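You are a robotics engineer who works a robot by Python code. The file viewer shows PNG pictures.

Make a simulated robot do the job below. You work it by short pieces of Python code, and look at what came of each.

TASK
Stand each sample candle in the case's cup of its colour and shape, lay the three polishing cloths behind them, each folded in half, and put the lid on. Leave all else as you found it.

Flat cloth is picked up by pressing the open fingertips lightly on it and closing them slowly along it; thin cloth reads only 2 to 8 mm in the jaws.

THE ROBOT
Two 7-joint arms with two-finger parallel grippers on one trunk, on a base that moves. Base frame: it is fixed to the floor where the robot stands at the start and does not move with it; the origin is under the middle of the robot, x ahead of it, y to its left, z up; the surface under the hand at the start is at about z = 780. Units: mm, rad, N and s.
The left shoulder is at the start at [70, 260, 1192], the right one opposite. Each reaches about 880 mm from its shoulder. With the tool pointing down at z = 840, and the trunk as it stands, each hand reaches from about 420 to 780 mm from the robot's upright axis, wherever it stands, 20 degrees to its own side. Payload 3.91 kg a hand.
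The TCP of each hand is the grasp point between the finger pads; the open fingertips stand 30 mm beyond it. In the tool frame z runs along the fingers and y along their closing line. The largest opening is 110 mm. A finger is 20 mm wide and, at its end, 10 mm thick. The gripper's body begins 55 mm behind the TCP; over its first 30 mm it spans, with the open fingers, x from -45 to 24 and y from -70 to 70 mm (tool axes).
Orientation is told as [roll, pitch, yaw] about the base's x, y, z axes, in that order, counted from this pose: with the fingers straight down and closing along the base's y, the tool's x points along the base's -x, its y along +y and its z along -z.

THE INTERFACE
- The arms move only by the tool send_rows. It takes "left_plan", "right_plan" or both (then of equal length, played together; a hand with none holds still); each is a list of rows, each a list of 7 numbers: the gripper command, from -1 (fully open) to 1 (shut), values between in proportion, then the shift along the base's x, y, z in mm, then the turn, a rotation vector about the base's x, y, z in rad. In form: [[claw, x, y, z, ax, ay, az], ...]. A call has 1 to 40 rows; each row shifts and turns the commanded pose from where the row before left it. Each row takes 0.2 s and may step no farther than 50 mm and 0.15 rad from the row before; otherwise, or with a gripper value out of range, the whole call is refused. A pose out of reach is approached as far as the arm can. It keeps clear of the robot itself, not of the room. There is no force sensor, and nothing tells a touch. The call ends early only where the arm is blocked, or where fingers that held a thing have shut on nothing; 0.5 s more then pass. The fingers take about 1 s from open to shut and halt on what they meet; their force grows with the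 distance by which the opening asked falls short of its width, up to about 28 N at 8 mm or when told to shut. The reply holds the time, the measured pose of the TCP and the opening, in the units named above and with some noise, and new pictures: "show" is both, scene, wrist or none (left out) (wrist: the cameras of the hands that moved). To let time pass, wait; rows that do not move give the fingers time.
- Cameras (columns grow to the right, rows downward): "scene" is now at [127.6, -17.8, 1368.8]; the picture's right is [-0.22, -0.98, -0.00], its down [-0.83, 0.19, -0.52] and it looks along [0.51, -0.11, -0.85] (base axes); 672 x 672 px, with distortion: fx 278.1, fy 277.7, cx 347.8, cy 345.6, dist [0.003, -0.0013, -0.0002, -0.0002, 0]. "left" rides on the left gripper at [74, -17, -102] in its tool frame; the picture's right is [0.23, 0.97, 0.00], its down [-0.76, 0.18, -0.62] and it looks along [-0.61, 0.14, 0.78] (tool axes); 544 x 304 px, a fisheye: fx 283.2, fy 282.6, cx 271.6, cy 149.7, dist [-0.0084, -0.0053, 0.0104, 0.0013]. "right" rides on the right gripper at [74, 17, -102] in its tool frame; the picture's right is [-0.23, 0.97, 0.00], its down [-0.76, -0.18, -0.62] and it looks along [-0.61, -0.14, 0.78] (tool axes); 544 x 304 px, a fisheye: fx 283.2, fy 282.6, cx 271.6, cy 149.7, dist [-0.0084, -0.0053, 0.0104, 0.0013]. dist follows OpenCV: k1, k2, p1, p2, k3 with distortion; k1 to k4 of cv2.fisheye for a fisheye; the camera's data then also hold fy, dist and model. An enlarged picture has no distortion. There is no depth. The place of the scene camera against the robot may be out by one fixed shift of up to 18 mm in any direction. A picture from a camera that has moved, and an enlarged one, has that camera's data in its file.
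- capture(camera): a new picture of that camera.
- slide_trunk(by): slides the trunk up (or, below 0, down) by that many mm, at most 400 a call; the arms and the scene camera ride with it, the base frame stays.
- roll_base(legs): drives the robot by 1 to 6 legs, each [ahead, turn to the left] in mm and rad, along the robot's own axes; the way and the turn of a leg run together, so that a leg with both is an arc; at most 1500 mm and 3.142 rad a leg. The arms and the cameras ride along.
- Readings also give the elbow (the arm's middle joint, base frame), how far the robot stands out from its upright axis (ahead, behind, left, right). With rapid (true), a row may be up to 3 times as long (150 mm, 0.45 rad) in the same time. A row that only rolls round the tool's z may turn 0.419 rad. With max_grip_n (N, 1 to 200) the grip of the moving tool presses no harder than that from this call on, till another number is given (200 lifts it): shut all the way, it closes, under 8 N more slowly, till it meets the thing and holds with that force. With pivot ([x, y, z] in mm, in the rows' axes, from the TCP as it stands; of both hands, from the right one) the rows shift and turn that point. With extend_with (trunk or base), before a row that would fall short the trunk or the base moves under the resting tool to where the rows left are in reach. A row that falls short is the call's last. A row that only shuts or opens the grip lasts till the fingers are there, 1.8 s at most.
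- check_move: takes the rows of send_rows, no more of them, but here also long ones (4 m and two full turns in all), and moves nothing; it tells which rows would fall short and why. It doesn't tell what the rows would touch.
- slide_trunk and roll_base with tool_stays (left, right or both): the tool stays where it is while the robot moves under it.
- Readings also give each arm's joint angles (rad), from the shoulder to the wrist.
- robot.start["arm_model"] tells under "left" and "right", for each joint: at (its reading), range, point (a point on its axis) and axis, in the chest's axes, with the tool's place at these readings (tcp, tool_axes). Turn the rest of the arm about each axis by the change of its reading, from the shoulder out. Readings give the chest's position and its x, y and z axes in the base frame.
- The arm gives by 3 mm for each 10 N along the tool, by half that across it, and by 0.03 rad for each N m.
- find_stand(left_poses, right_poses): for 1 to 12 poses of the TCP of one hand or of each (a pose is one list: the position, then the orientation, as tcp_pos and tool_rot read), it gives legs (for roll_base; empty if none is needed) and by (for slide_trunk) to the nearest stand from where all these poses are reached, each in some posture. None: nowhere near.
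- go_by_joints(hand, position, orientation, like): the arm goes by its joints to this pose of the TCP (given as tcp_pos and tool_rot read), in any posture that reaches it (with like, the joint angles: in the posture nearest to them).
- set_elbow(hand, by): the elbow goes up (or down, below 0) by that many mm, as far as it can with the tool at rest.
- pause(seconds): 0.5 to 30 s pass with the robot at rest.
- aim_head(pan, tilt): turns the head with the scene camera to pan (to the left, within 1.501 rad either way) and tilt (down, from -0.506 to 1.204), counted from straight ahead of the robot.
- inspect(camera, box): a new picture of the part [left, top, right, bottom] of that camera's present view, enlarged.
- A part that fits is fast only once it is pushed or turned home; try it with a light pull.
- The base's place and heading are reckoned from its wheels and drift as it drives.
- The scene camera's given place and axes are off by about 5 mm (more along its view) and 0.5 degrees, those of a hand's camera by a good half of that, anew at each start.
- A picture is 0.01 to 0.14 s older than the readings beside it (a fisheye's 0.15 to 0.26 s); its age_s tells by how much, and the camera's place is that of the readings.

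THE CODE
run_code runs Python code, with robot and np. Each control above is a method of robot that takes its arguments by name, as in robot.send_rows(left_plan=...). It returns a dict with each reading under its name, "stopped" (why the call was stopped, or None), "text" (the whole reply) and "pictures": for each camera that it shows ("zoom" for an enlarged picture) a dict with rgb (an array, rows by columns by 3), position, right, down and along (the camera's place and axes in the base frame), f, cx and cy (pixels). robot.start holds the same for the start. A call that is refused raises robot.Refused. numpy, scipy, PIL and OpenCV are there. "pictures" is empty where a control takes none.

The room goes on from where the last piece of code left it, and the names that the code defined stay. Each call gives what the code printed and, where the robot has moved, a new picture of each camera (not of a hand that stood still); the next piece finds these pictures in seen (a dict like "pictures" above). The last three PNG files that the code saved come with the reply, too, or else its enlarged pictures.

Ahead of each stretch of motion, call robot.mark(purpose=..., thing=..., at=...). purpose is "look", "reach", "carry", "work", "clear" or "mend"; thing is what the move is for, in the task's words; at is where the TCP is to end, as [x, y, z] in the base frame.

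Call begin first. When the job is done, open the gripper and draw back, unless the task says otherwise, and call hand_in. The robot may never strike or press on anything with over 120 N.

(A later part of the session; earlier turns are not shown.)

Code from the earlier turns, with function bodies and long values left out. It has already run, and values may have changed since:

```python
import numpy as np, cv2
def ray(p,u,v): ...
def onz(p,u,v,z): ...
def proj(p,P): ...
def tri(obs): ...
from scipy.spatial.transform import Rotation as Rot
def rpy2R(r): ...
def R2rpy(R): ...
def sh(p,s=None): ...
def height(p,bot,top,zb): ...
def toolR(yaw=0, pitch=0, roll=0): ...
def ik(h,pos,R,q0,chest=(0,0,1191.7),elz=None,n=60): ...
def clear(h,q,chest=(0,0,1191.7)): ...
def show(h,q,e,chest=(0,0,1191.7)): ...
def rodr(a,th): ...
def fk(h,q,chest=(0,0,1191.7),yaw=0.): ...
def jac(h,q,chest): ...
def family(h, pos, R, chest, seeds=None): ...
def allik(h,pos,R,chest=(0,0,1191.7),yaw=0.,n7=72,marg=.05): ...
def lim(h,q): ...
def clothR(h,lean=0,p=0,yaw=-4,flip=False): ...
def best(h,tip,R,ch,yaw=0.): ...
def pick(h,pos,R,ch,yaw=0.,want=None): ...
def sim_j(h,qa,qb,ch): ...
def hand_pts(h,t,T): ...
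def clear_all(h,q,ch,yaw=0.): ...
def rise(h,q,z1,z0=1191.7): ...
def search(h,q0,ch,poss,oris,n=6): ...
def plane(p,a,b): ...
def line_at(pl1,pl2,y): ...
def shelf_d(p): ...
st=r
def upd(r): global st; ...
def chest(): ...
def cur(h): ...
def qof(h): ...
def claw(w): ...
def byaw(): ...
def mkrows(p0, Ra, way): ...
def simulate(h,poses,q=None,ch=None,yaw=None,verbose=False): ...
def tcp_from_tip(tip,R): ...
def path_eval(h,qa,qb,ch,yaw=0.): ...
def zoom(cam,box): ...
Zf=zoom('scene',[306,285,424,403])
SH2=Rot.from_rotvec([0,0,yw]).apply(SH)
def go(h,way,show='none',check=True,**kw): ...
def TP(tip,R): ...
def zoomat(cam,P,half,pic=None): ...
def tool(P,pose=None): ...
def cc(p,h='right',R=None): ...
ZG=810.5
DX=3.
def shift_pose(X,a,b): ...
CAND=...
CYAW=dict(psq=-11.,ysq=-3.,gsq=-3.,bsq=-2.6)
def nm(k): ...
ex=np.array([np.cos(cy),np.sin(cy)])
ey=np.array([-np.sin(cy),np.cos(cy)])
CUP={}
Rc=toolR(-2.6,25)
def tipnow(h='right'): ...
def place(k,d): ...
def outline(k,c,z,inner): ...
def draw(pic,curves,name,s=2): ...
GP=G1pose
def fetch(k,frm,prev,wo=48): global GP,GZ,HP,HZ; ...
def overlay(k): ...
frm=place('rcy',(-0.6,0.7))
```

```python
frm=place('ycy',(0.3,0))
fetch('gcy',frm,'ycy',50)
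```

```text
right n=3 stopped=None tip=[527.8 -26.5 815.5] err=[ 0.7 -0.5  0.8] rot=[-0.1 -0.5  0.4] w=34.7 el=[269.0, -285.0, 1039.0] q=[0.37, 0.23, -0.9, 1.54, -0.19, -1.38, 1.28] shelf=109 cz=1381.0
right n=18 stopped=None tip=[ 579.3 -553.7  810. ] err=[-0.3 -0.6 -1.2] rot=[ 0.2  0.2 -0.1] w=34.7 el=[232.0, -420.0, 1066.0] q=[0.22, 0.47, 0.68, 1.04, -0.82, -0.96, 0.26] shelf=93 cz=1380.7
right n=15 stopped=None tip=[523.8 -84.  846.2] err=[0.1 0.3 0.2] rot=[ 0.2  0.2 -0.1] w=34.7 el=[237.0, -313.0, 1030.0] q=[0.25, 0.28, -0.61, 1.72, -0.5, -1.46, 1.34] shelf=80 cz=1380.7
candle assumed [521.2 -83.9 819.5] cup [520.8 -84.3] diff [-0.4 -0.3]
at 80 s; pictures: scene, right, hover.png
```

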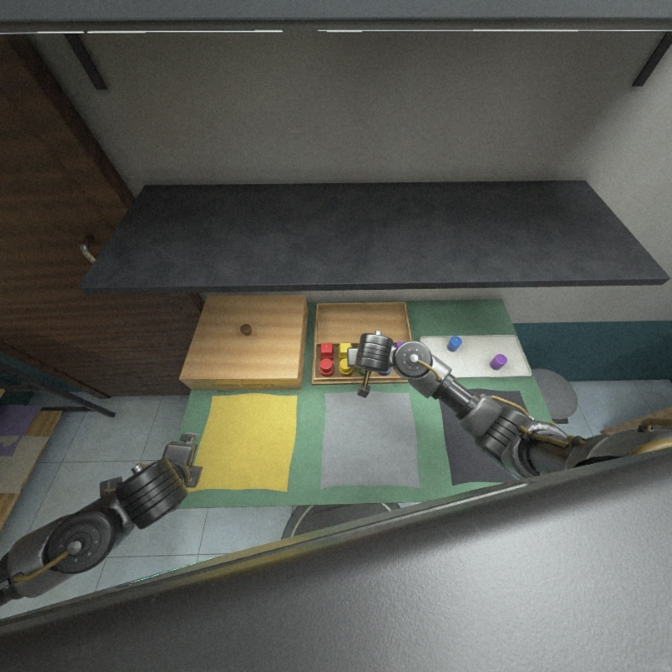

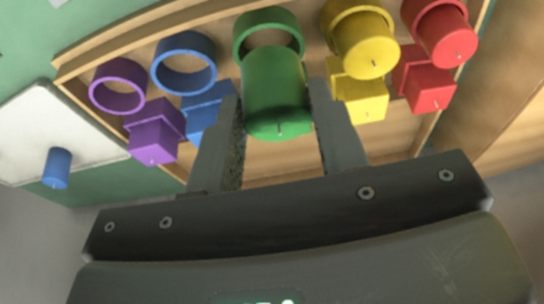

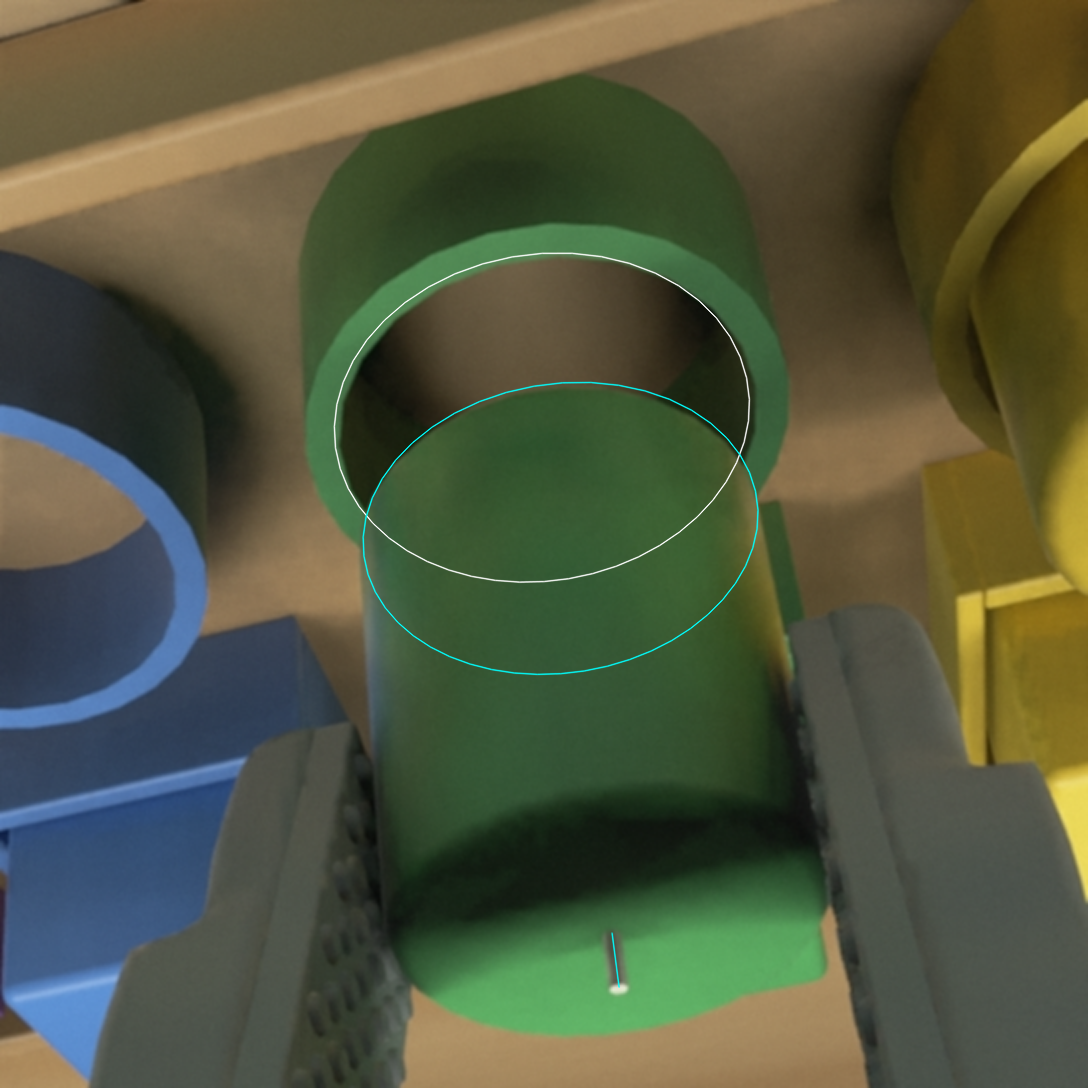

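```python
frm=place('gcy',(-0.5,0.1))
fetch('bcy',frm,'gcy',50)
```

```text
right n=3 stopped=None tip=[524.6 -83.6 815.2] err=[1.2 0.3 0.8] rot=[ 0.1 -0.2  0.2] w=34.7 el=[258.0, -330.0, 1043.0] q=[0.32, 0.34, -0.79, 1.63, -0.45, -1.34, 1.44] shelf=99 cz=1381.8
right n=13 stopped=None tip=[ 586.5 -374.8  810.7] err=[-0.7 -0.6 -0.5] rot=[-0.3  0.  -0. ] w=34.7 el=[203.0, -398.0, 1046.0] q=[0.12, 0.44, 0.14, 1.44, -0.76, -1.02, 0.86] shelf=84 cz=1381.0
right n=10 stopped=None tip=[ 521.2 -141.4  845.9] err=[-0.1  0.7 -0.1] rot=[ 0.1  0.  -0.2] w=34.7 el=[222.0, -345.0, 1032.0] q=[0.2, 0.34, -0.45, 1.78, -0.81, -1.4, 1.5] shelf=70 cz=1381.1
candle assumed [ 518.9 -141.1  818.5] cup [ 518.3 -142. ] diff [-0.6 -0.9]
at 88 s; pictures: scene, right, hover.png
```

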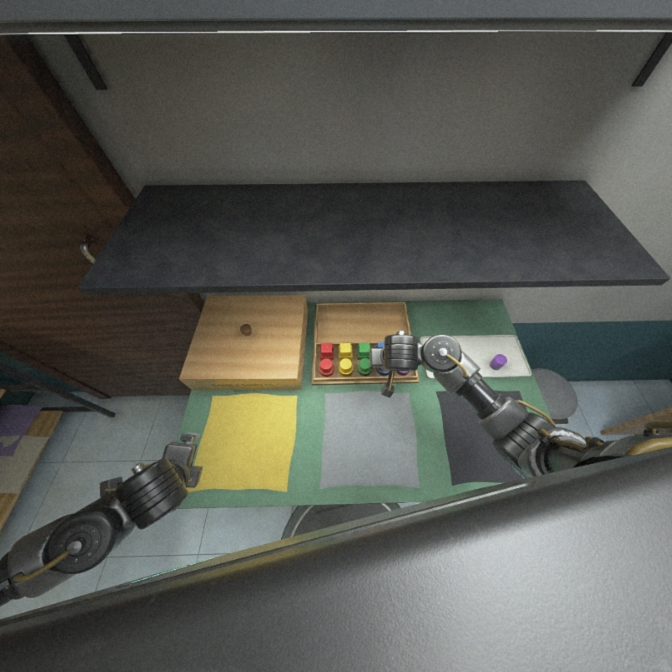

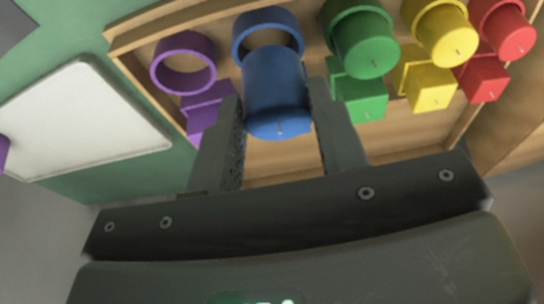

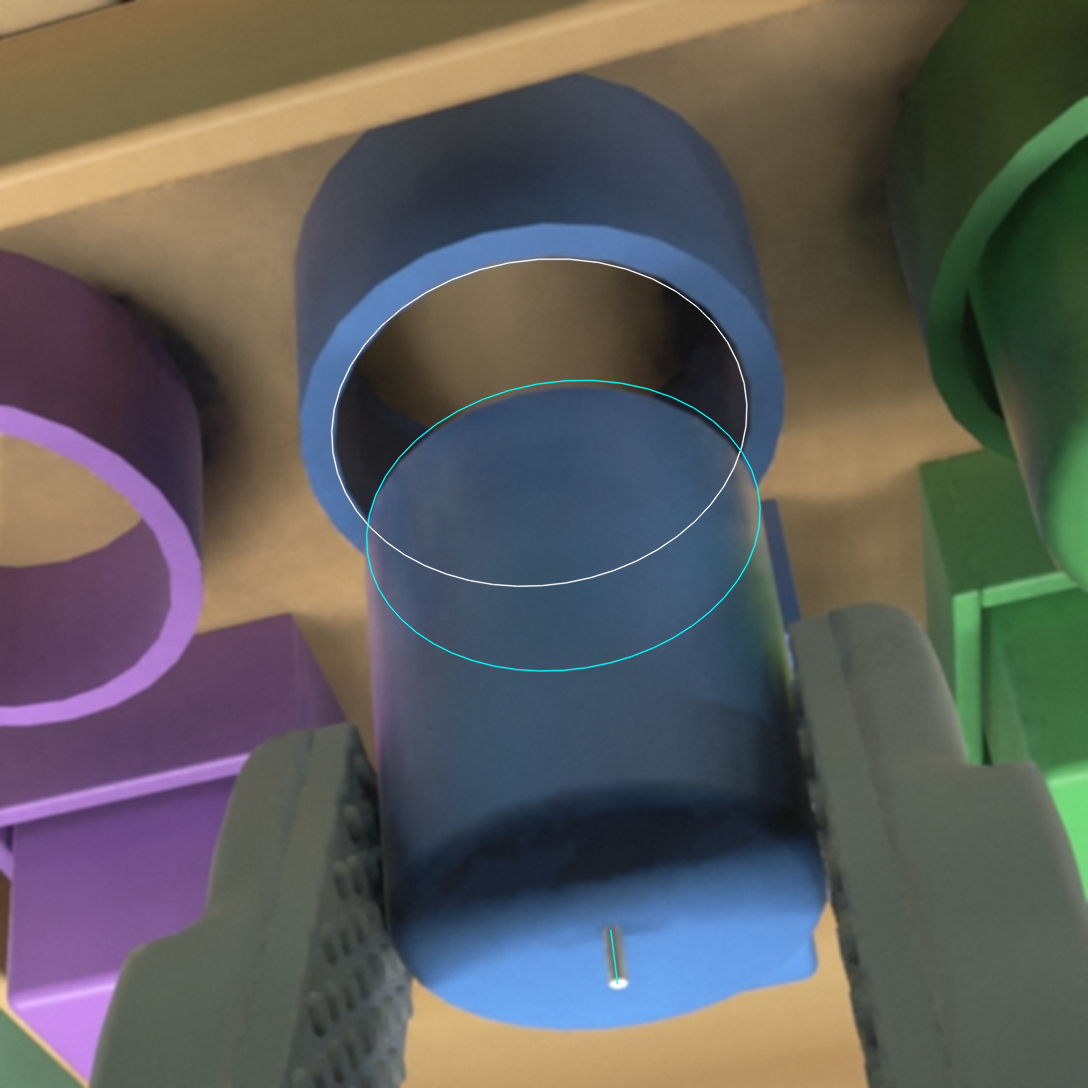

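```python
frm=place('bcy',(-1.2,-0.6))
fetch('pcy',frm,'bcy',50)
```

```text
right n=3 stopped=None tip=[ 520.9 -141.7  816.4] err=[0.9 0.3 1.4] rot=[ 0.1 -0.1 -0.3] w=34.7 el=[241.0, -371.0, 1048.0] q=[0.26, 0.44, -0.67, 1.7, -0.61, -1.29, 1.52] shelf=90 cz=1381.2
right n=14 stopped=None tip=[ 513.4 -491.7  809.5] err=[-1.1 -0.7 -1.7] rot=[0.1 0.2 0.4] w=34.7 el=[142.0, -481.0, 1085.0] q=[-0.11, 0.66, 0.26, 1.44, -0.89, -0.74, 0.97] shelf=92 cz=1381.6
right n=11 stopped=None tip=[ 519.1 -199.2  846. ] err=[0.3 0.8 0. ] rot=[-0.4 -0.1 -0.3] w=34.7 el=[261.0, -415.0, 1078.0] q=[0.31, 0.57, -0.62, 1.79, -1.09, -1.22, 1.97] shelf=35 cz=1381.5
candle assumed [ 517.4 -199.3  819.9] cup [ 515.8 -199.7] diff [-1.6 -0.3]
at 95 s; pictures: scene, right, hover.png
```

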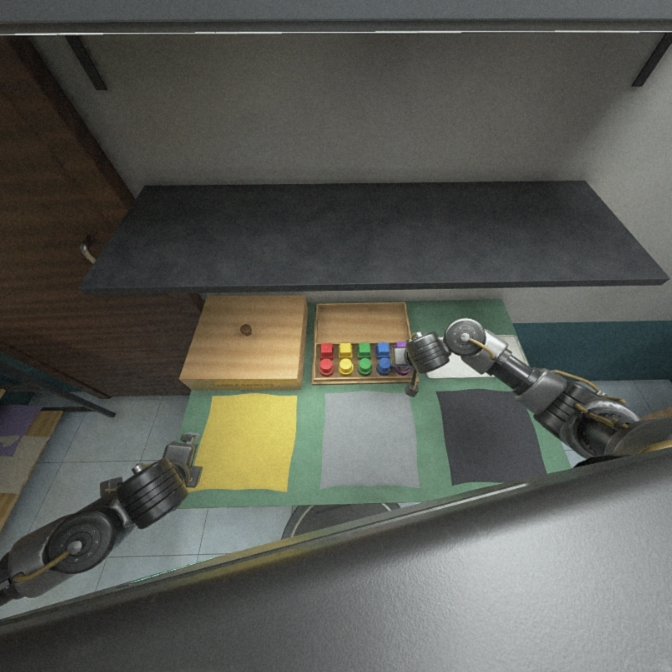

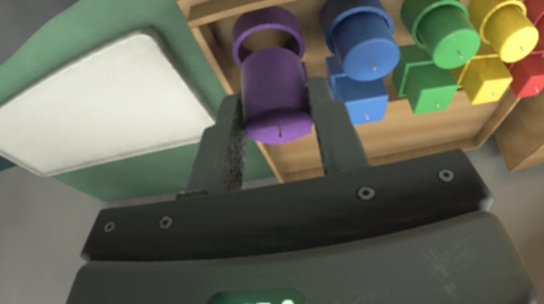

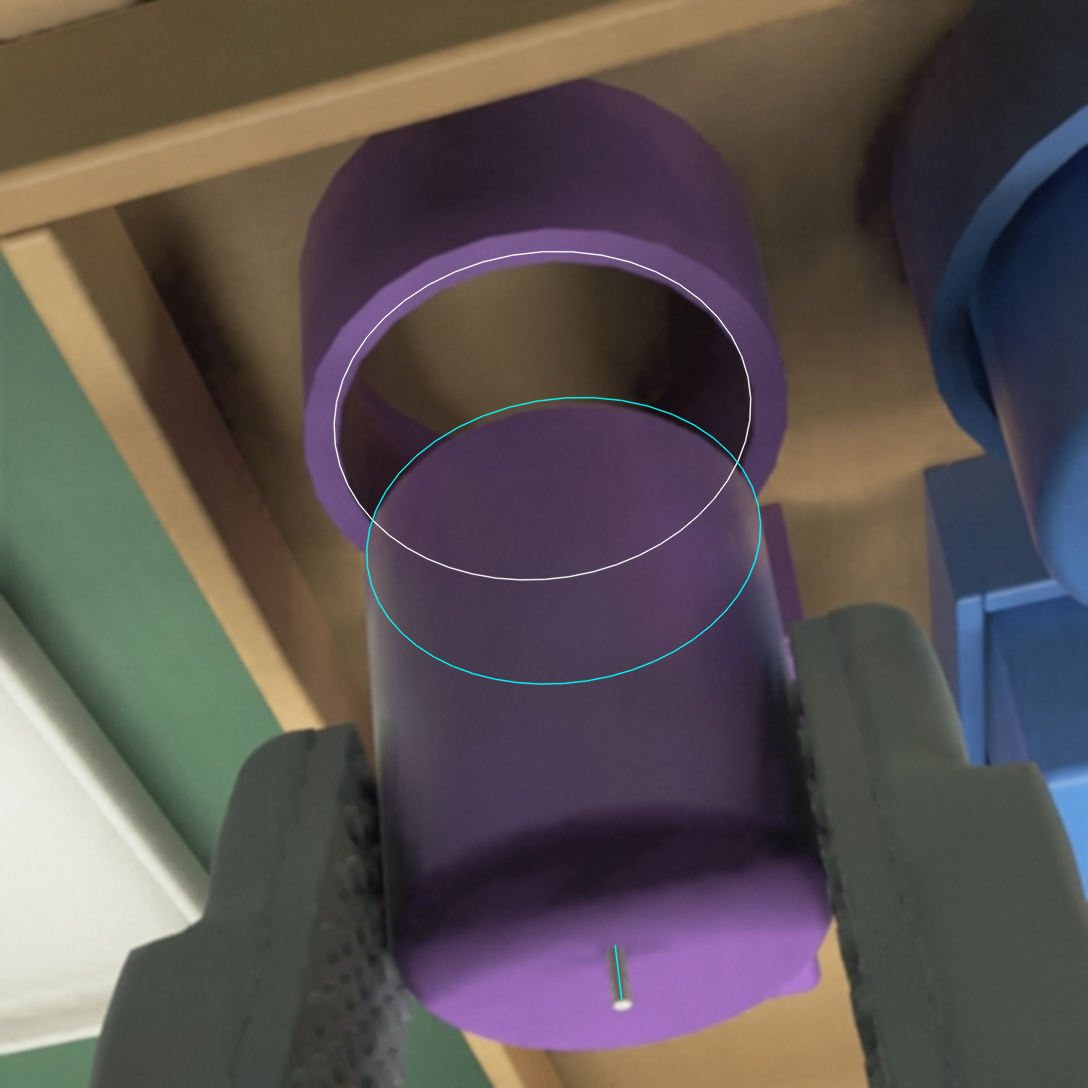

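```python
frm=place('pcy',(-1.3,0.0))
Zg=zoom('scene',[305,375,435,505])
Zy=zoom('scene',[178,378,308,508])
Zk=zoom('scene',[428,372,558,502])
```

```text
right n=3 stopped=None tip=[ 517.8 -199.6  814.6] err=[-0.1 -0.5  0.7] rot=[ 0.1 -0.2  0.2] w=34.7 el=[258.0, -430.0, 1085.0] q=[0.32, 0.63, -0.79, 1.73, -0.74, -1.14, 1.78] shelf=72 cz=1381.6
at 96 s; pictures: scene, right, 118_zoom.png, 119_zoom.png, 120_zoom.png
```

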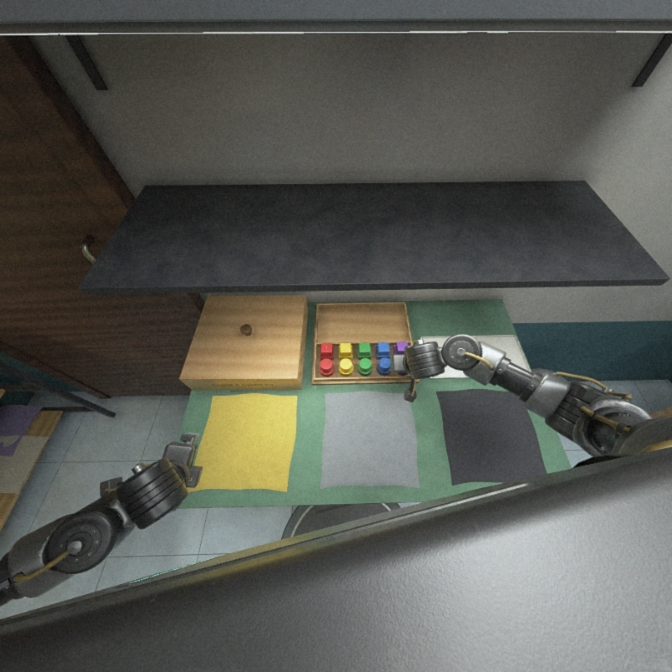

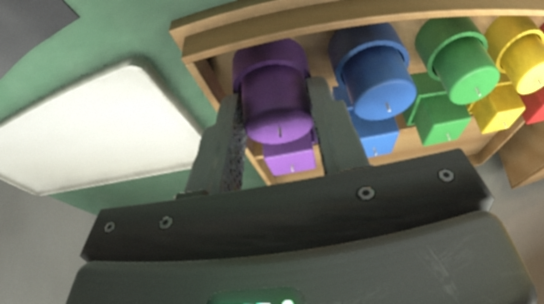

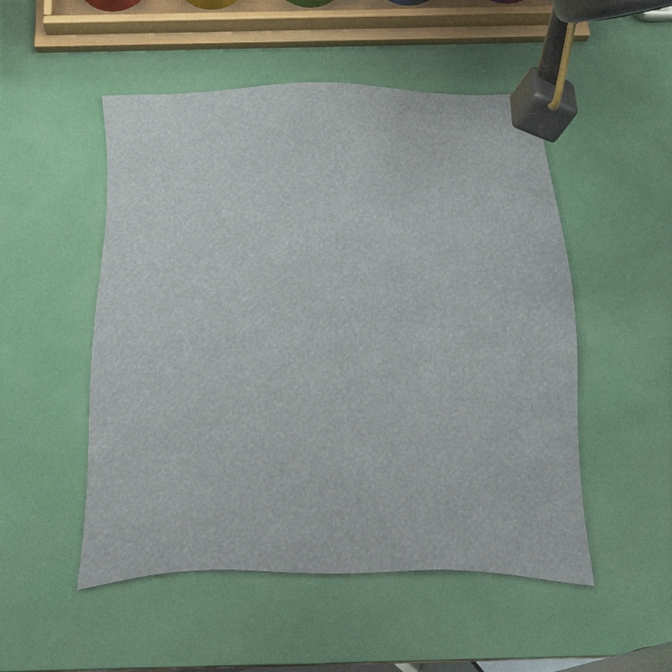

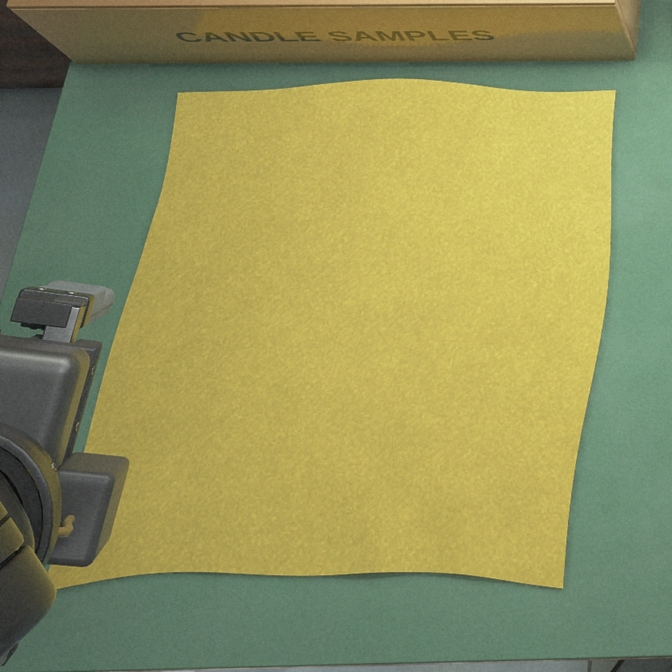

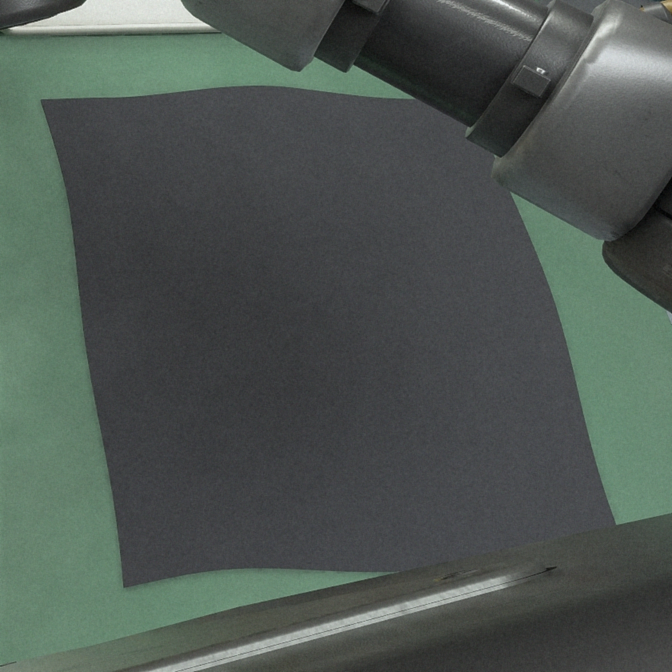

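```python
SHB=Rot.from_rotvec([0,0,-byaw()]).apply(SH2+[.8,-2.1,0])
def shn(p): return sh(p,Rot.from_rotvec([0,0,byaw()]).apply(SHB))
G=[onz(shn(Zg),*u,781) for u in [(102,96),(594,586),(77,590)]]; G.insert(1,onz(shn(Zf),585,615,781)); print('gray',G,np.mean(G,0))
Y=[onz(shn(Zy),*u,781) for u in [(177,93),(616,90),(563,589),(48,591)]]; print('yellow',Y,np.mean(Y,0))
K=[onz(shn(Zk),*u,781) for u in [(41,99),(123,588)]]; print('dark',K)
print('bay inner',[onz(shn(Zf),*u,807) for u in [(70,112),(558,104),(587,320),(61,329)]])
def cpose(c,yaw,tip,lean,half=95,p=0):
    e=np.array([-np.sin(np.radians(yaw)),np.cos(np.radians(yaw)),0]); out={}
    for h,s in (('left',1),('right',-1)):
        R=clothR(h,lean,p,yaw); out[h]=(TP(np.r_[c[0],c[1],tip]+s*half*e,R),R)
    return out
def cway(seq):
    W={'left':[],'right':[]}
    for s in seq:
        o=cpose(*s[:4])
        for h in W: W[h].append((o[h][0],o[h][1],1,30))
    return W
def best_start(h,way,ch,yaw):
    res=[]
    rows,poses=mkrows(way[0][0],way[0][1],way[1:])
    for q in allik(h,way[0][0],way[0][1],ch,yaw,n7=30):
        if q[1]>1.6 or q[0]>1.3: continue
        s,qe=simulate(h,poses,q,ch,yaw); res.append((s['err']>.5,-s['lim'],s,q.round(2).tolist()))
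    res.sort(key=lambda a:a[:2]); return res[0][2:] if res else None
seq=[((322,-76),-4,780,0),((360,-78),-4,895,22),((500,-85),-3,905,40),((600,-89),-2.6,895,40),((660,-91),-2.6,860,38),((700,-93),-2.6,825,34),((714,-94),-2.6,806,32),((738,-95),-2.6,822,36)]
W=cway(seq)
for cz in (1290,1330,1360):
    for yw_ in (0,-.1):
        print(cz,yw_)
        for h in W: print('    ',h,best_start(h,W[h],(0,0,cz),yw_))
```

```text
gray [array([453.2,  41. , 781. ]), array([ 437.7, -207.9,  781. ]), array([ 186. , -189.5,  781. ]), array([201.5,  59.6, 781. ])] [319.6 -74.2 781. ]
yellow [array([468.5, 371.6, 781. ]), array([453.1, 121.6, 781. ]), array([200.9, 140.7, 781. ]), array([217.1, 387.1, 781. ])] [334.9 255.3 781. ]
dark [array([ 438. , -289.1,  781. ]), array([ 186.3, -269.9,  781. ])]
bay inner [array([772.3,  53.3, 807. ]), array([ 758. , -245.4,  807. ]), array([ 601.7, -234.4,  807. ]), array([616.2,  60.5, 807. ])]
1290 0
     left ({'err': np.float64(0.0), 'shelf': -49, 'lim': np.float64(0.02), 'elz': (1163, 1273)}, [1.2, -0.02, -1.96, 1.8, -1.28, -0.45, 1.76])
     right ({'err': np.float64(7.9), 'shelf': -58, 'lim': np.float64(0.02), 'elz': (1176, 1287)}, [1.24, 0.38, -2.07, 2.11, -1.17, -0.58, 1.76])
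1290 -0.1
     left None
     right None
1330 0
     left ({'err': np.float64(0.0), 'shelf': 36, 'lim': np.float64(0.09), 'elz': (954, 1123)}, [0.04, -0.01, -0.79, 1.78, 0.08, -1.82, -0.93])
     right ({'err': np.float64(0.0), 'shelf': 54, 'lim': np.float64(0.13), 'elz': (975, 1059)}, [0.15, 0.38, -1.09, 1.98, 1.18, -1.9, -1.55])
1330 -0.1
     left ({'err': np.float64(0.0), 'shelf': 54, 'lim': np.float64(0.06), 'elz': (962, 1070)}, [0.11, 0.11, -0.98, 1.83, 0.6, -1.85, -1.14])
     right ({'err': np.float64(0.0), 'shelf': 54, 'lim': np.float64(0.16), 'elz': (958, 1062)}, [-0.04, 0.18, -0.68, 1.95, 0.45, -1.84, -1.34])
1360 0
     left ({'err': np.float64(9.6), 'shelf': 10, 'lim': np.float64(0.11), 'elz': (983, 1153)}, [-0.01, -0.11, -0.52, 1.67, -0.61, -1.74, -0.52])
     right ({'err': np.float64(0.0), 'shelf': 54, 'lim': np.float64(0.21), 'elz': (995, 1073)}, [-0.05, 0.24, -0.75, 1.91, 0.84, -1.76, -1.55])
1360 -0.1
     left ({'err': np.float64(0.0), 'shelf': 31, 'lim': np.float64(0.16), 'elz': (982, 1125)}, [-0.01, 0.04, -0.74, 1.76, 0.13, -1.73, -0.93])
     right ({'err': np.float64(0.0), 'shelf': 53, 'lim': np.float64(0.26), 'elz': (984, 1106)}, [-0.08, 0.12, -0.59, 1.87, 0.35, -1.74, -1.34])
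at 96 s; pictures: none, as the robot has not moved
```

```python
x,y,z=frm; o=claw(45)
robot.mark(purpose='clear',thing='purple round candle',at=TP([440,-150,885],Rc).round().tolist())
r=go('right',[(TP([x,y,z],Rc),Rc,o),(TP([x-4,y,845],Rc),Rc,o,32),(TP([495,-188,870],Rc),Rc,o,40),(TP([440,-150,885],Rc),Rc,o,40)])
Cz=cc(zoom('right',[180,20,480,200]))
robot.mark(purpose='reach',thing='grey polishing cloth',at=[313,-169,812])
r=upd(robot.roll_base(legs=[[0,-0.252]])); print(r['stopped'],r['robot x, y, heading'],byaw())
r=upd(robot.slide_trunk(by=-38)); print(r['text'])
```

```text
NOT SENT {'err': np.float64(110.8), 'shelf': -13, 'lim': np.float64(0.02), 'elz': (1075, 1189)}
Traceback (most recent call last):
  File "code47", line 4, in <module>
    r=go('right',[(TP([x,y,z],Rc),Rc,o),(TP([x-4,y,845],Rc),Rc,o,32),(TP([495,-188,870],Rc),Rc,o,40),(TP([440,-150,885],Rc),Rc,o,40)])
  File "code31", line 6, in go
    if s['shelf']<8 or s['err']>6: print('NOT SENT',s); raise RuntimeError('plan')
                                                        ^^^^^^^^^^^^^^^^^^^^^^^^^^
RuntimeError: plan
at 96 s; pictures: none, as the robot has not moved
```

```python
way=[(TP([x,y,z],Rc),Rc,o),(TP([x-4,y,845],Rc),Rc,o,32),(TP([495,-188,870],Rc),Rc,o,40),(TP([440,-150,885],Rc),Rc,o,40)]
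rows,poses=mkrows(*cur('right'),way); simulate('right',poses,verbose=True)
for q in allik('right',TP([x-4,y,848],Rc),Rc,chest(),byaw(),n7=40): 
    P=fk('right',q,chest(),byaw())[0]; print(q.round(2).tolist(),P[3],P[4],clear_all('right',q,chest(),byaw())[0].round())
```

```text
[ 505.1 -198.6  841. ] e 0.0 shelf 72 lim 0.71 el [ 258.5 -428.2 1084.2] q [0.32, 0.62, -0.78, 1.73, -0.75, -1.15, 1.78]
   [ 501.1 -198.6  872.2] e 0.0 shelf 39 lim 0.39 el [ 253.9 -416.8 1075.3] q [0.29, 0.57, -0.61, 1.81, -1.07, -1.22, 1.94]
   [ 482.3 -187.4  897.2] e 0.5 shelf 1 lim 0.02 el [ 302.3 -416.5 1103.1] q [0.47, 0.61, -0.83, 1.9, -1.45, -1.19, 2.51]
   [ 454.8 -168.4  904.7] e 8.5 shelf 6 lim 0.02 el [ 377.3 -403.4 1164.4] q [0.82, 0.62, -1.42, 1.99, -1.45, -1.1, 2.98]
   [ 427.3 -149.4  912.2] e 110.8 shelf -13 lim 0.02 el [ 417.9 -353.4 1189.4] q [1.0, 0.5, -1.73, 2.07, -1.45, -1.09, 2.98]
[0.09, -0.32, 0.14, 1.81, 1.11, -1.2, -1.15] [ 154.2 -123.7 1025. ] [ 385.6 -127.1 1060.3] 80.0
[0.06, -0.22, 0.02, 1.81, 1.1, -1.25, -1.0] [ 147.9 -156.7 1014.7] [ 377.5 -130.9 1052.5] 80.0
[0.04, -0.14, -0.08, 1.82, 1.06, -1.29, -0.85] [ 143.8 -185.3 1008.5] [ 369.8 -136.7 1045.7] 80.0
[0.02, -0.07, -0.14, 1.83, 0.99, -1.33, -0.69] [ 140.7 -209.6 1005. ] [ 362.8 -144.2 1040. ] 80.0
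[0.0, -0.01, -0.19, 1.84, 0.9, -1.35, -0.54] [ 138.  -230.3 1003.4] [ 356.8 -153.2 1035.4] 80.0
[-0.01, 0.03, -0.22, 1.84, 0.79, -1.37, -0.38] [ 135.5 -247.8 1002.9] [ 351.9 -163.3 1031.9] 80.0
[-0.02, 0.07, -0.23, 1.85, 0.66, -1.38, -0.23] [ 133.3 -262.8 1003.1] [ 348.4 -174.2 1029.4] 80.0
[-0.03, 0.11, -0.23, 1.86, 0.52, -1.39, -0.08] [ 131.8 -275.9 1003.8] [ 346.5 -185.7 1028. ] 80.0
[-0.04, 0.14, -0.22, 1.87, 0.37, -1.39, 0.08] [ 131.1 -287.3 1004.8] [ 346.1 -197.4 1027.6] 80.0
[-0.04, 0.16, -0.21, 1.87, 0.21, -1.4, 0.23] [ 131.5 -297.3 1006.1] [ 347.2 -209.  1028.1] 80.0
[-0.04, 0.18, -0.2, 1.88, 0.06, -1.4, 0.38] [ 133.2 -306.2 1007.5] [ 350.  -220.4 1029.5] 80.0
[-0.04, 0.21, -0.18, 1.88, -0.1, -1.4, 0.54] [ 136.6 -314.4 1009.2] [ 354.2 -231.1 1031.7] 80.0
[-0.03, 0.23, -0.17, 1.87, -0.26, -1.4, 0.69] [ 141.6 -322.2 1011.1] [ 359.9 -240.9 1034.8] 80.0
[-0.01, 0.25, -0.16, 1.87, -0.42, -1.39, 0.85] [ 148.3 -329.9 1013.4] [ 366.8 -249.6 1038.5] 80.0
[0.01, 0.28, -0.17, 1.86, -0.56, -1.39, 1.0] [ 156.6 -337.9 1016.4] [ 374.7 -257.  1042.9] 80.0
[0.03, 0.3, -0.18, 1.85, -0.7, -1.38, 1.15] [ 166.7 -346.5 1020.1] [ 383.6 -262.8 1048. ] 80.0
[0.06, 0.34, -0.21, 1.84, -0.82, -1.36, 1.31] [ 178.4 -356.1 1025. ] [ 393.  -266.9 1053.7] 80.0
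[0.1, 0.38, -0.25, 1.83, -0.93, -1.34, 1.46] [ 191.9 -367.1 1031.5] [ 402.7 -269.2 1059.8] 71.0
[0.14, 0.43, -0.32, 1.82, -1.02, -1.32, 1.62] [ 207.5 -379.8 1040.4] [ 412.4 -269.5 1066.5] 60.0
[0.19, 0.48, -0.41, 1.82, -1.08, -1.28, 1.77] [ 225.7 -394.4 1052.3] [ 421.6 -267.9 1073.6] 49.0
[0.26, 0.55, -0.54, 1.81, -1.11, -1.24, 1.92] [ 247.3 -410.  1068.5] [ 430.1 -264.2 1081.1] 39.0
[0.36, 0.62, -0.72, 1.81, -1.11, -1.18, 2.08] [ 273.  -425.3 1090.2] [ 437.3 -258.5 1088.7] 29.0
[0.5, 0.68, -0.95, 1.82, -1.08, -1.12, 2.23] [ 303.1 -437.6 1117.9] [ 443.1 -251.1 1096.1] 20.0
[0.67, 0.73, -1.22, 1.82, -1.02, -1.05, 2.38] [ 337.1 -443.4 1151.6] [ 447.1 -242.5 1102.9] 12.0
[0.88, 0.74, -1.54, 1.83, -0.94, -0.99, 2.54] [ 373.3 -439.  1189.7] [ 449.4 -232.9 1108.8] -1.0
[1.09, 0.69, -1.88, 1.84, -0.84, -0.92, 2.69] [ 408.9 -421.9 1230. ] [ 450.2 -223.  1113.6] -19.0
[1.27, 0.6, -2.19, 1.85, -0.71, -0.86, 2.85] [ 440.9 -391.2 1269.2] [ 449.7 -213.3 1117.2] -31.0
at 96 s; pictures: none, as the robot has not moved
```

```python
robot.mark(purpose='clear',thing='purple round candle',at=TP([x-2,y,842],Rc).round().tolist())
r=go('right',[(TP([x,y,z],Rc),Rc,o),(TP([x-2,y,842],Rc),Rc,o,32)])
r=upd(robot.set_elbow(hand='right',by=float(1006-st['right_elbow'][2]))); print(r['text'])
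```

```text
right n=2 stopped=None tip=[ 515.6 -199.4  841.3] err=[-0.  -0.4 -0.6] rot=[0.2 0.3 0.2] w=44.9 el=[255.0, -419.0, 1077.0] q=[0.3, 0.58, -0.62, 1.79, -1.04, -1.2, 1.92] shelf=41 cz=1381.5
clock: 99.3
left_tcp_pos: [257.1, 341.5, 909.0]
left_tool_rot: [0.305, 0.346, -1.695]
left_width: 110.0
left_joint angles: [0.126, 0.895, -1.147, 2.3, 0.133, -1.6, -0.777]
left_elbow: [32.0, 549.0, 1126.0]
right_tcp_pos: [502.4, -199.0, 868.7]
right_tool_rot: [0.004, -0.429, -0.042]
right_width: 44.9
right_joint angles: [-0.024, 0.218, -0.162, 1.852, -0.258, -1.384, 0.672]
right_elbow: [141.0, -319.0, 1010.0]
trunk travel left (down, up): [-891.0, 49.0]
robot x, y, heading: [-0.1, 0.6, 0.158]
stands out: [490.0, 280.0, 610.0, 400.0]
chest position: [0.2, 0.1, 1381.0]
chest axes: [[0.9884, 0.1518, -0.0001], [-0.1518, 0.9884, 0.0], [0.0001, 0.0, 1.0]]
head pan, tilt: [-0.222, 1.023]
at 99 s; pictures: scene, right
```

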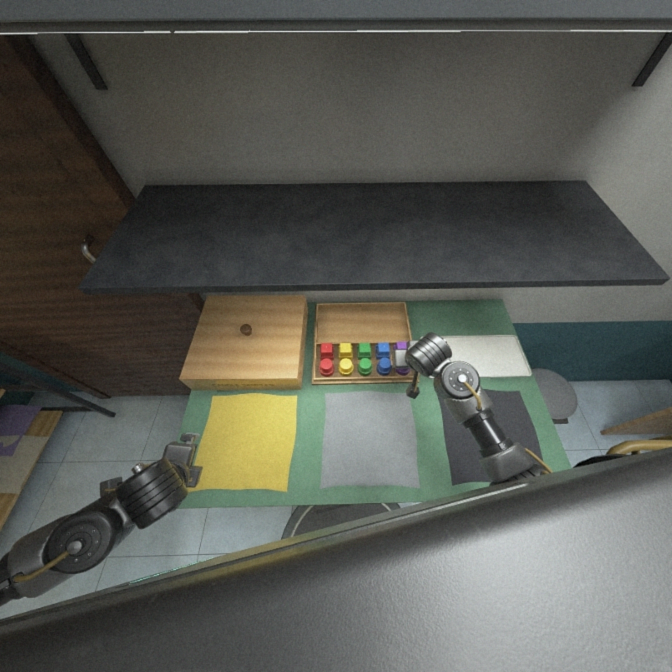

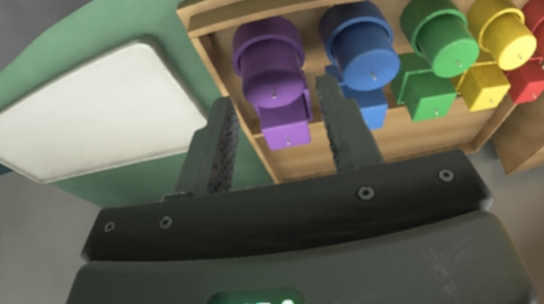

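```python
def mk2(way):
    # way: list of dict(left=(p,R),right=(p,R)), claw, step
    rows={'left':[],'right':[]}; poses={'left':[],'right':[]}; c={h:cur(h) for h in rows}
    for tgt,cl,step in way:
        n=1
        for h in rows:
            rv=Rot.from_matrix(tgt[h][1]@c[h][1].T).as_rotvec()
            n=max(n,int(-step) if step<0 else int(np.ceil(np.linalg.norm(tgt[h][0]-c[h][0])/step-1e-6)),int(np.ceil(np.linalg.norm(rv)/.14)))
        for h in rows:
            a,b=mkrows(*c[h],[(tgt[h][0],tgt[h][1],cl[h] if isinstance(cl,dict) else cl,-n)]); rows[h]+=a; poses[h]+=b; c[h]=tgt[h]
    return rows,poses
def report(r,poses=None):
    for h in ('left','right'):
        p,R=cur(h); s=''
        if poses: s=f"err={p-poses[h][-1][0]} rot={np.degrees(Rot.from_matrix(R@poses[h][-1][1].T).as_rotvec())}"
        print(f" {h} tip={p+R[:,2]*30} {s} w={r[h+'_width']} el={r[h+'_elbow']} q={np.round(qof(h),2).tolist()} shelf={clear_all(h,qof(h),chest(),byaw())[0]:.0f}")
    print(' stopped',r['stopped'],'chest',chest(),'yaw %.3f'%byaw(),'t',r['clock'])
def plan2(way,verbose=False):
    rows,poses=mk2(way); ok=True
    for h in rows:
        s,q=simulate(h,poses[h],verbose=verbose); print(' sim',h,len(rows[h]),s,q.round(2).tolist()); ok&=s['shelf']>=10 and s['err']<3
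    t=robot.check_move(left_plan=rows['left'],right_plan=rows['right'])['text']; print(' check:',t); ok&=t.startswith('every row')
    return rows,poses,ok
def go2(way,force=False,**kw):
    rows,poses,ok=plan2(way)
    if not ok and not force: raise RuntimeError('plan')
    r=upd(robot.send_rows(left_plan=rows['left'],right_plan=rows['right'],**kw)); report(r,poses); return r
def rotz(P,a,c=(0,0)):
    M=rodr([0,0,1.],a); c=np.r_[c,0]; return {h:(M@(P[h][0]-c)+c,M@P[h][1]) for h in P}
GC=np.array([319.6,-74.2]); GY=-3.9
pre=rotz(cpose(GC+[15,0],GY,865,15),.252)
pl,Rl=cur('left'); mid={'right':(TP([480,-185,872],Rc),Rc),'left':(pl+(pre['left'][0]-pl)*.12,Rl)}
way=[(mid,claw(42),40),(pre,claw(42),40)]
_=plan2(way,True)
```

```text
[260.7 327.2 908.1] e 0.0 shelf 242 lim 0.22 el [  42.2  540.5 1116.6] q [0.16, 0.86, -1.17, 2.29, 0.08, -1.64, -0.73]
   [264.4 312.9 907.2] e 0.0 shelf 239 lim 0.23 el [  51.5  530.6 1107.4] q [0.18, 0.82, -1.19, 2.28, 0.05, -1.67, -0.69]
   [268.4 296.8 906.2] e 0.0 shelf 235 lim 0.24 el [  55.   517.3 1095.5] q [0.18, 0.77, -1.18, 2.27, 0.07, -1.69, -0.71]
   [272.5 280.7 905.2] e 0.0 shelf 231 lim 0.25 el [  59.   503.8 1084.6] q [0.18, 0.72, -1.17, 2.26, 0.09, -1.71, -0.71]
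   [276.6 264.6 904.1] e 0.0 shelf 227 lim 0.27 el [  63.2  490.  1074.6] q [0.18, 0.68, -1.17, 2.25, 0.11, -1.73, -0.71]
   [280.7 248.5 903.1] e 0.0 shelf 223 lim 0.26 el [  67.6  476.1 1065.5] q [0.18, 0.63, -1.16, 2.23, 0.12, -1.75, -0.71]
   [284.8 232.4 902.1] e 0.0 shelf 219 lim 0.25 el [  72.   462.1 1057.2] q [0.18, 0.59, -1.16, 2.21, 0.14, -1.76, -0.7]
   [288.9 216.3 901.1] e 0.0 shelf 216 lim 0.24 el [  76.5  448.  1049.8] q [0.18, 0.54, -1.16, 2.19, 0.15, -1.77, -0.69]
   [293.  200.2 900.1] e 0.0 shelf 213 lim 0.23 el [  80.9  433.8 1043.1] q [0.18, 0.5, -1.16, 2.17, 0.16, -1.78, -0.68]
   [297.1 184.1 899.1] e 0.0 shelf 210 lim 0.23 el [  85.1  419.7 1037.2] q [0.19, 0.46, -1.15, 2.15, 0.17, -1.78, -0.66]
   [301.2 168.  898. ] e 0.0 shelf 206 lim 0.22 el [  89.2  405.6 1032. ] q [0.19, 0.42, -1.15, 2.13, 0.18, -1.78, -0.65]
   [305.3 151.9 897. ] e 0.0 shelf 201 lim 0.23 el [  93.2  391.5 1027.5] q [0.19, 0.38, -1.15, 2.1, 0.19, -1.78, -0.64]
   [309.3 135.8 896. ] e 0.0 shelf 197 lim 0.23 el [  96.9  377.4 1023.6] q [0.19, 0.34, -1.15, 2.07, 0.2, -1.78, -0.62]
   [313.4 119.7 895. ] e 0.0 shelf 193 lim 0.23 el [ 100.4  363.4 1020.2] q [0.2, 0.3, -1.15, 2.04, 0.21, -1.77, -0.61]
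   [317.5 103.6 894. ] e 0.0 shelf 189 lim 0.24 el [ 103.7  349.4 1017.5] q [0.2, 0.26, -1.15, 2.01, 0.22, -1.76, -0.59]
 sim left 15 {'err': np.float64(0.0), 'shelf': 189, 'lim': np.float64(0.22), 'elz': (1017, 1117)} [0.2, 0.26, -1.15, 2.01, 0.22, -1.76, -0.59]
   [ 484.9 -191.7  883.9] e 0.0 shelf 80 lim 0.57 el [ 130.6 -323.3 1009.9] q [-0.06, 0.23, -0.19, 1.94, -0.24, -1.44, 0.69]
   [ 467.3 -184.4  899.2] e 0.0 shelf 80 lim 0.49 el [ 123.1 -331.1 1011.2] q [-0.08, 0.25, -0.24, 2.02, -0.22, -1.49, 0.73]
   [ 458.5 -176.6  898.8] e 0.0 shelf 86 lim 0.48 el [ 116.6 -326.2 1009.9] q [-0.09, 0.23, -0.23, 2.04, -0.28, -1.5, 0.64]
   [ 449.6 -168.9  898.4] e 0.0 shelf 91 lim 0.46 el [ 110.2 -320.  1008.6] q [-0.11, 0.21, -0.21, 2.05, -0.34, -1.5, 0.54]
   [ 440.8 -161.1  898. ] e 0.0 shelf 97 lim 0.45 el [ 103.9 -312.9 1007.3] q [-0.12, 0.19, -0.2, 2.06, -0.4, -1.51, 0.43]
   [ 431.9 -153.3  897.6] e 0.0 shelf 102 lim 0.44 el [  97.8 -304.9 1006.1] q [-0.13, 0.16, -0.19, 2.08, -0.45, -1.52, 0.33]
   [ 423.1 -145.5  897.2] e 0.0 shelf 107 lim 0.43 el [  92.  -296.5 1005. ] q [-0.15, 0.14, -0.18, 2.09, -0.5, -1.53, 0.22]
   [ 414.2 -137.7  896.8] e 0.0 shelf 112 lim 0.42 el [  86.5 -287.9 1004.3] q [-0.16, 0.11, -0.17, 2.09, -0.55, -1.55, 0.11]
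   [ 405.4 -129.9  896.4] e 0.0 shelf 117 lim 0.41 el [  81.6 -279.4 1003.7] q [-0.17, 0.09, -0.16, 2.1, -0.6, -1.57, 0.0]
   [ 396.5 -122.2  896. ] e 0.0 shelf 122 lim 0.41 el [  77.1 -271.4 1003.5] q [-0.17, 0.07, -0.16, 2.11, -0.64, -1.59, -0.1]
   [ 387.7 -114.4  895.6] e 0.0 shelf 127 lim 0.40 el [  73.2 -263.9 1003.4] q [-0.18, 0.05, -0.16, 2.11, -0.68, -1.61, -0.21]
   [ 378.8 -106.6  895.2] e 0.0 shelf 132 lim 0.37 el [  69.8 -257.1 1003.5] q [-0.19, 0.03, -0.17, 2.12, -0.72, -1.63, -0.31]
   [370.  -98.8 894.8] e 0.0 shelf 137 lim 0.35 el [  67.  -251.  1003.6] q [-0.19, 0.01, -0.18, 2.12, -0.75, -1.66, -0.41]
   [361.1 -91.  894.4] e 0.0 shelf 142 lim 0.32 el [  64.6 -245.3 1003.9] q [-0.19, -0.0, -0.2, 2.12, -0.78, -1.68, -0.51]
   [352.3 -83.2 894. ] e 0.0 shelf 148 lim 0.30 el [  62.7 -240.1 1004.1] q [-0.2, -0.02, -0.22, 2.12, -0.82, -1.71, -0.6]
 sim right 15 {'err': np.float64(0.0), 'shelf': 80, 'lim': np.float64(0.3), 'elz': (1003, 1011)} [-0.2, -0.02, -0.22, 2.12, -0.82, -1.71, -0.6]
 check: every row is in reach
at 99 s; pictures: scene
```

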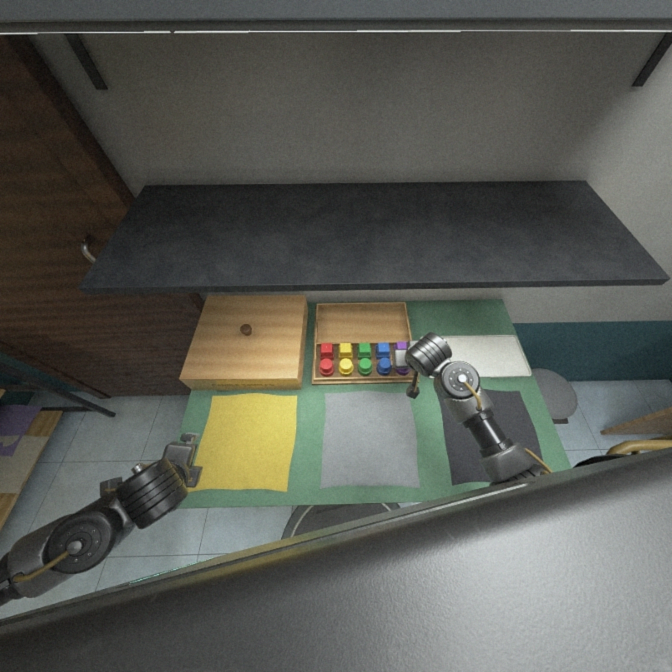

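```python
robot.mark(purpose='reach',thing='grey polishing cloth',at=[313,-169,810])
r=go2(way)
r=upd(robot.roll_base(legs=[[0,-0.252]])); print(r['stopped'],r['robot x, y, heading'],byaw())
if not r['stopped']:
    r=upd(robot.slide_trunk(by=-38)); report(r)
```

```text
sim left 15 {'err': np.float64(0.0), 'shelf': 189, 'lim': np.float64(0.22), 'elz': (1017, 1117)} [0.2, 0.26, -1.15, 2.01, 0.22, -1.76, -0.59]
 sim right 15 {'err': np.float64(0.0), 'shelf': 80, 'lim': np.float64(0.3), 'elz': (1003, 1011)} [-0.2, -0.02, -0.22, 2.12, -0.82, -1.71, -0.6]
 check: every row is in reach
 left tip=[325.1 105.1 865.2] err=[-0.1  0.   0.2] rot=[ 0.1 -0.1 -0.1] w=42.1 el=[101.0, 348.0, 1017.0] q=[0.19, 0.26, -1.13, 2.02, 0.18, -1.76, -0.57] shelf=189
 right tip=[359.9 -81.2 865.3] err=[-0.1  0.4  0.2] rot=[ 0.4 -0.2 -0.2] w=41.7 el=[66.0, -255.0, 1004.0] q=[-0.19, 0.03, -0.27, 2.12, -0.73, -1.7, -0.62] shelf=149
 stopped None chest [   0.5   -0.2 1381.4] yaw 0.152 t 102.8
None [0.5, -1.8, -0.102] -0.10217610992263451
 left tip=[341.4  20.1 827.3]  w=42.1 el=[185.1, 311.0, 979.0] q=[0.19, 0.26, -1.13, 2.01, 0.18, -1.76, -0.58] shelf=189
 right tip=[ 328.1 -169.   827.4]  w=41.7 el=[0.0, -264.0, 966.0] q=[-0.19, 0.03, -0.27, 2.12, -0.72, -1.7, -0.62] shelf=193
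 stopped None chest [  -0.1    0.  1343.3] yaw -0.101 t 105.4
at 105 s; pictures: scene, right, left
```

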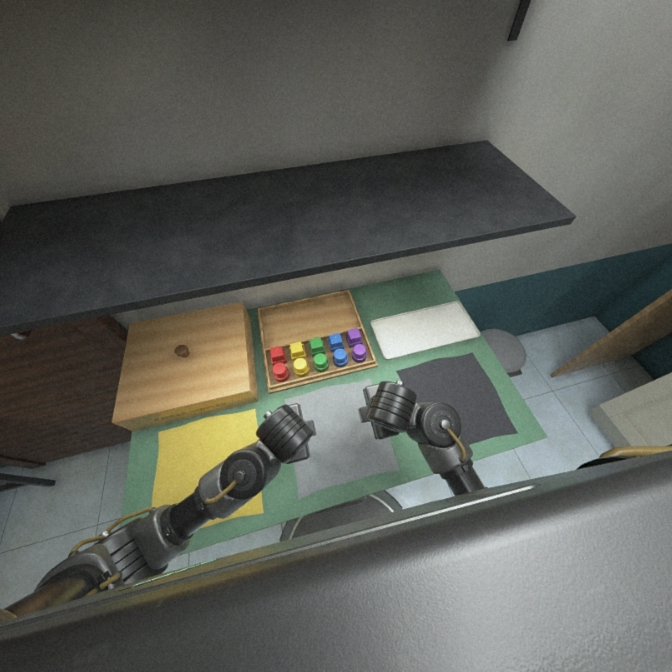

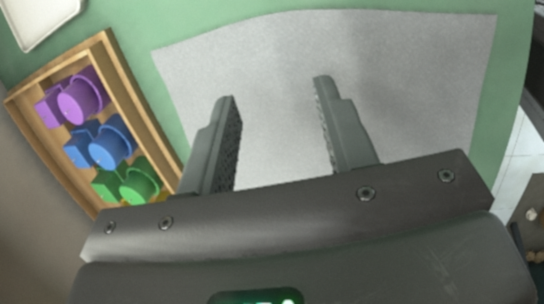

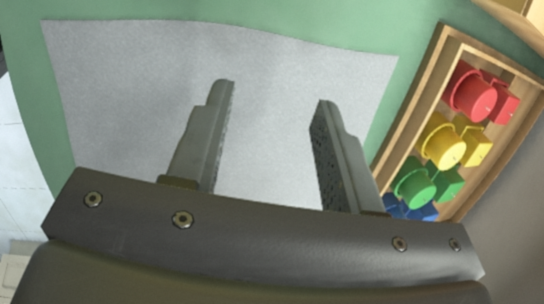

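```python
PR,PL=seen['right'],seen['left']
La=zoom('left',[190,50,360,160])
Zh=zoom('scene',[250,280,390,420])
Lb=zoom('left',[370,10,544,160])
print([onz(cc(PR),*u,781) for u in [(151,51),(496,15)]],[onz(PL,*u,781) for u in [(40,19),(399,56)]])
```

```text
[array([ 434.6, -209.7,  781. ]), array([ 191.5, -192.1,  781. ])] [array([199.8,  62. , 781. ]), array([456.9,  43.1, 781. ])]
at 105 s; pictures: 132_zoom.png, 133_zoom.png, 134_zoom.png
```

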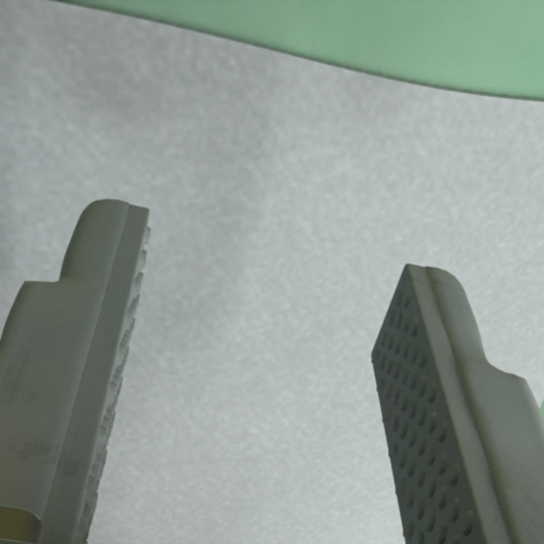

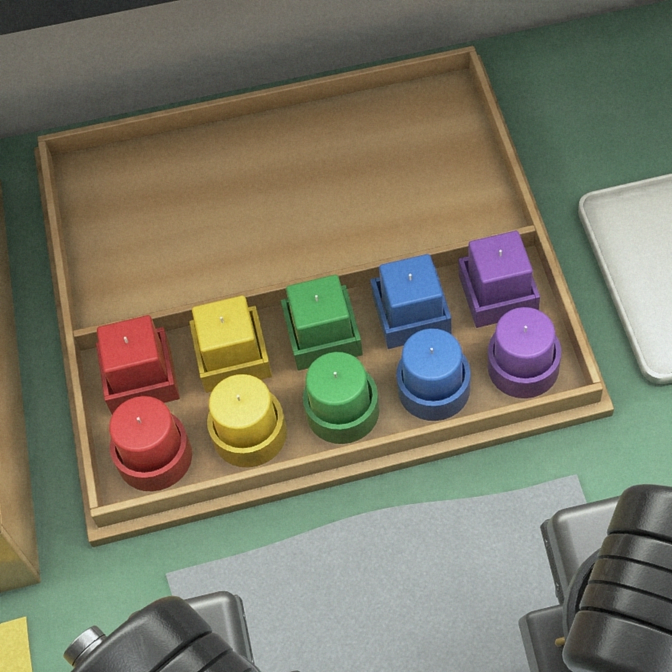

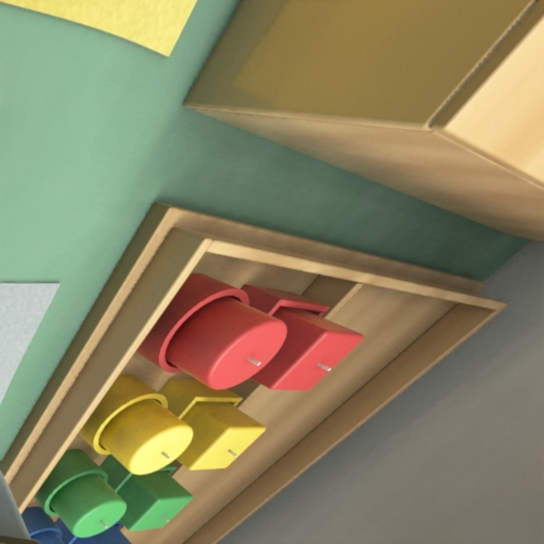

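```python
p,R=cur('left')
for uv in [(148,208),(407,264),(371,357)]:
    o,d=ray(La,*uv); o=R.T@(o-p); d=R.T@d; print(o+d*(30-o[2])/d[2])
zh=shn(Zh); print([onz(zh,*u,781) for u in [(167,573),(578,476)]],'bay',[onz(zh,*u,807) for u in [(46,143),(469,53),(530,227),(78,331)]])
print('wicks',onz(zh,141,424,829),onz(zh,526,329,829),onz(Lb,247,359,829),onz(Lb,59,283,781))
```

```text
[ 10.2 -22.7  30. ]
[10.3 23.4 30. ]
[-10.2  23.3  30. ]
[array([452.2,  37.6, 781. ]), array([ 433.8, -210.8,  781. ])] bay [array([769.1,  50. , 807. ]), array([ 755. , -248.7,  807. ]), array([ 599.1, -238.5,  807. ]), array([614.1,  55. , 807. ])]
wicks [525.4  28.2 829. ] [ 514.9 -204.6  829. ] [540.3  30.1 829. ] [456.6  43.2 781. ]
at 105 s; pictures: none, as the robot has not moved
```

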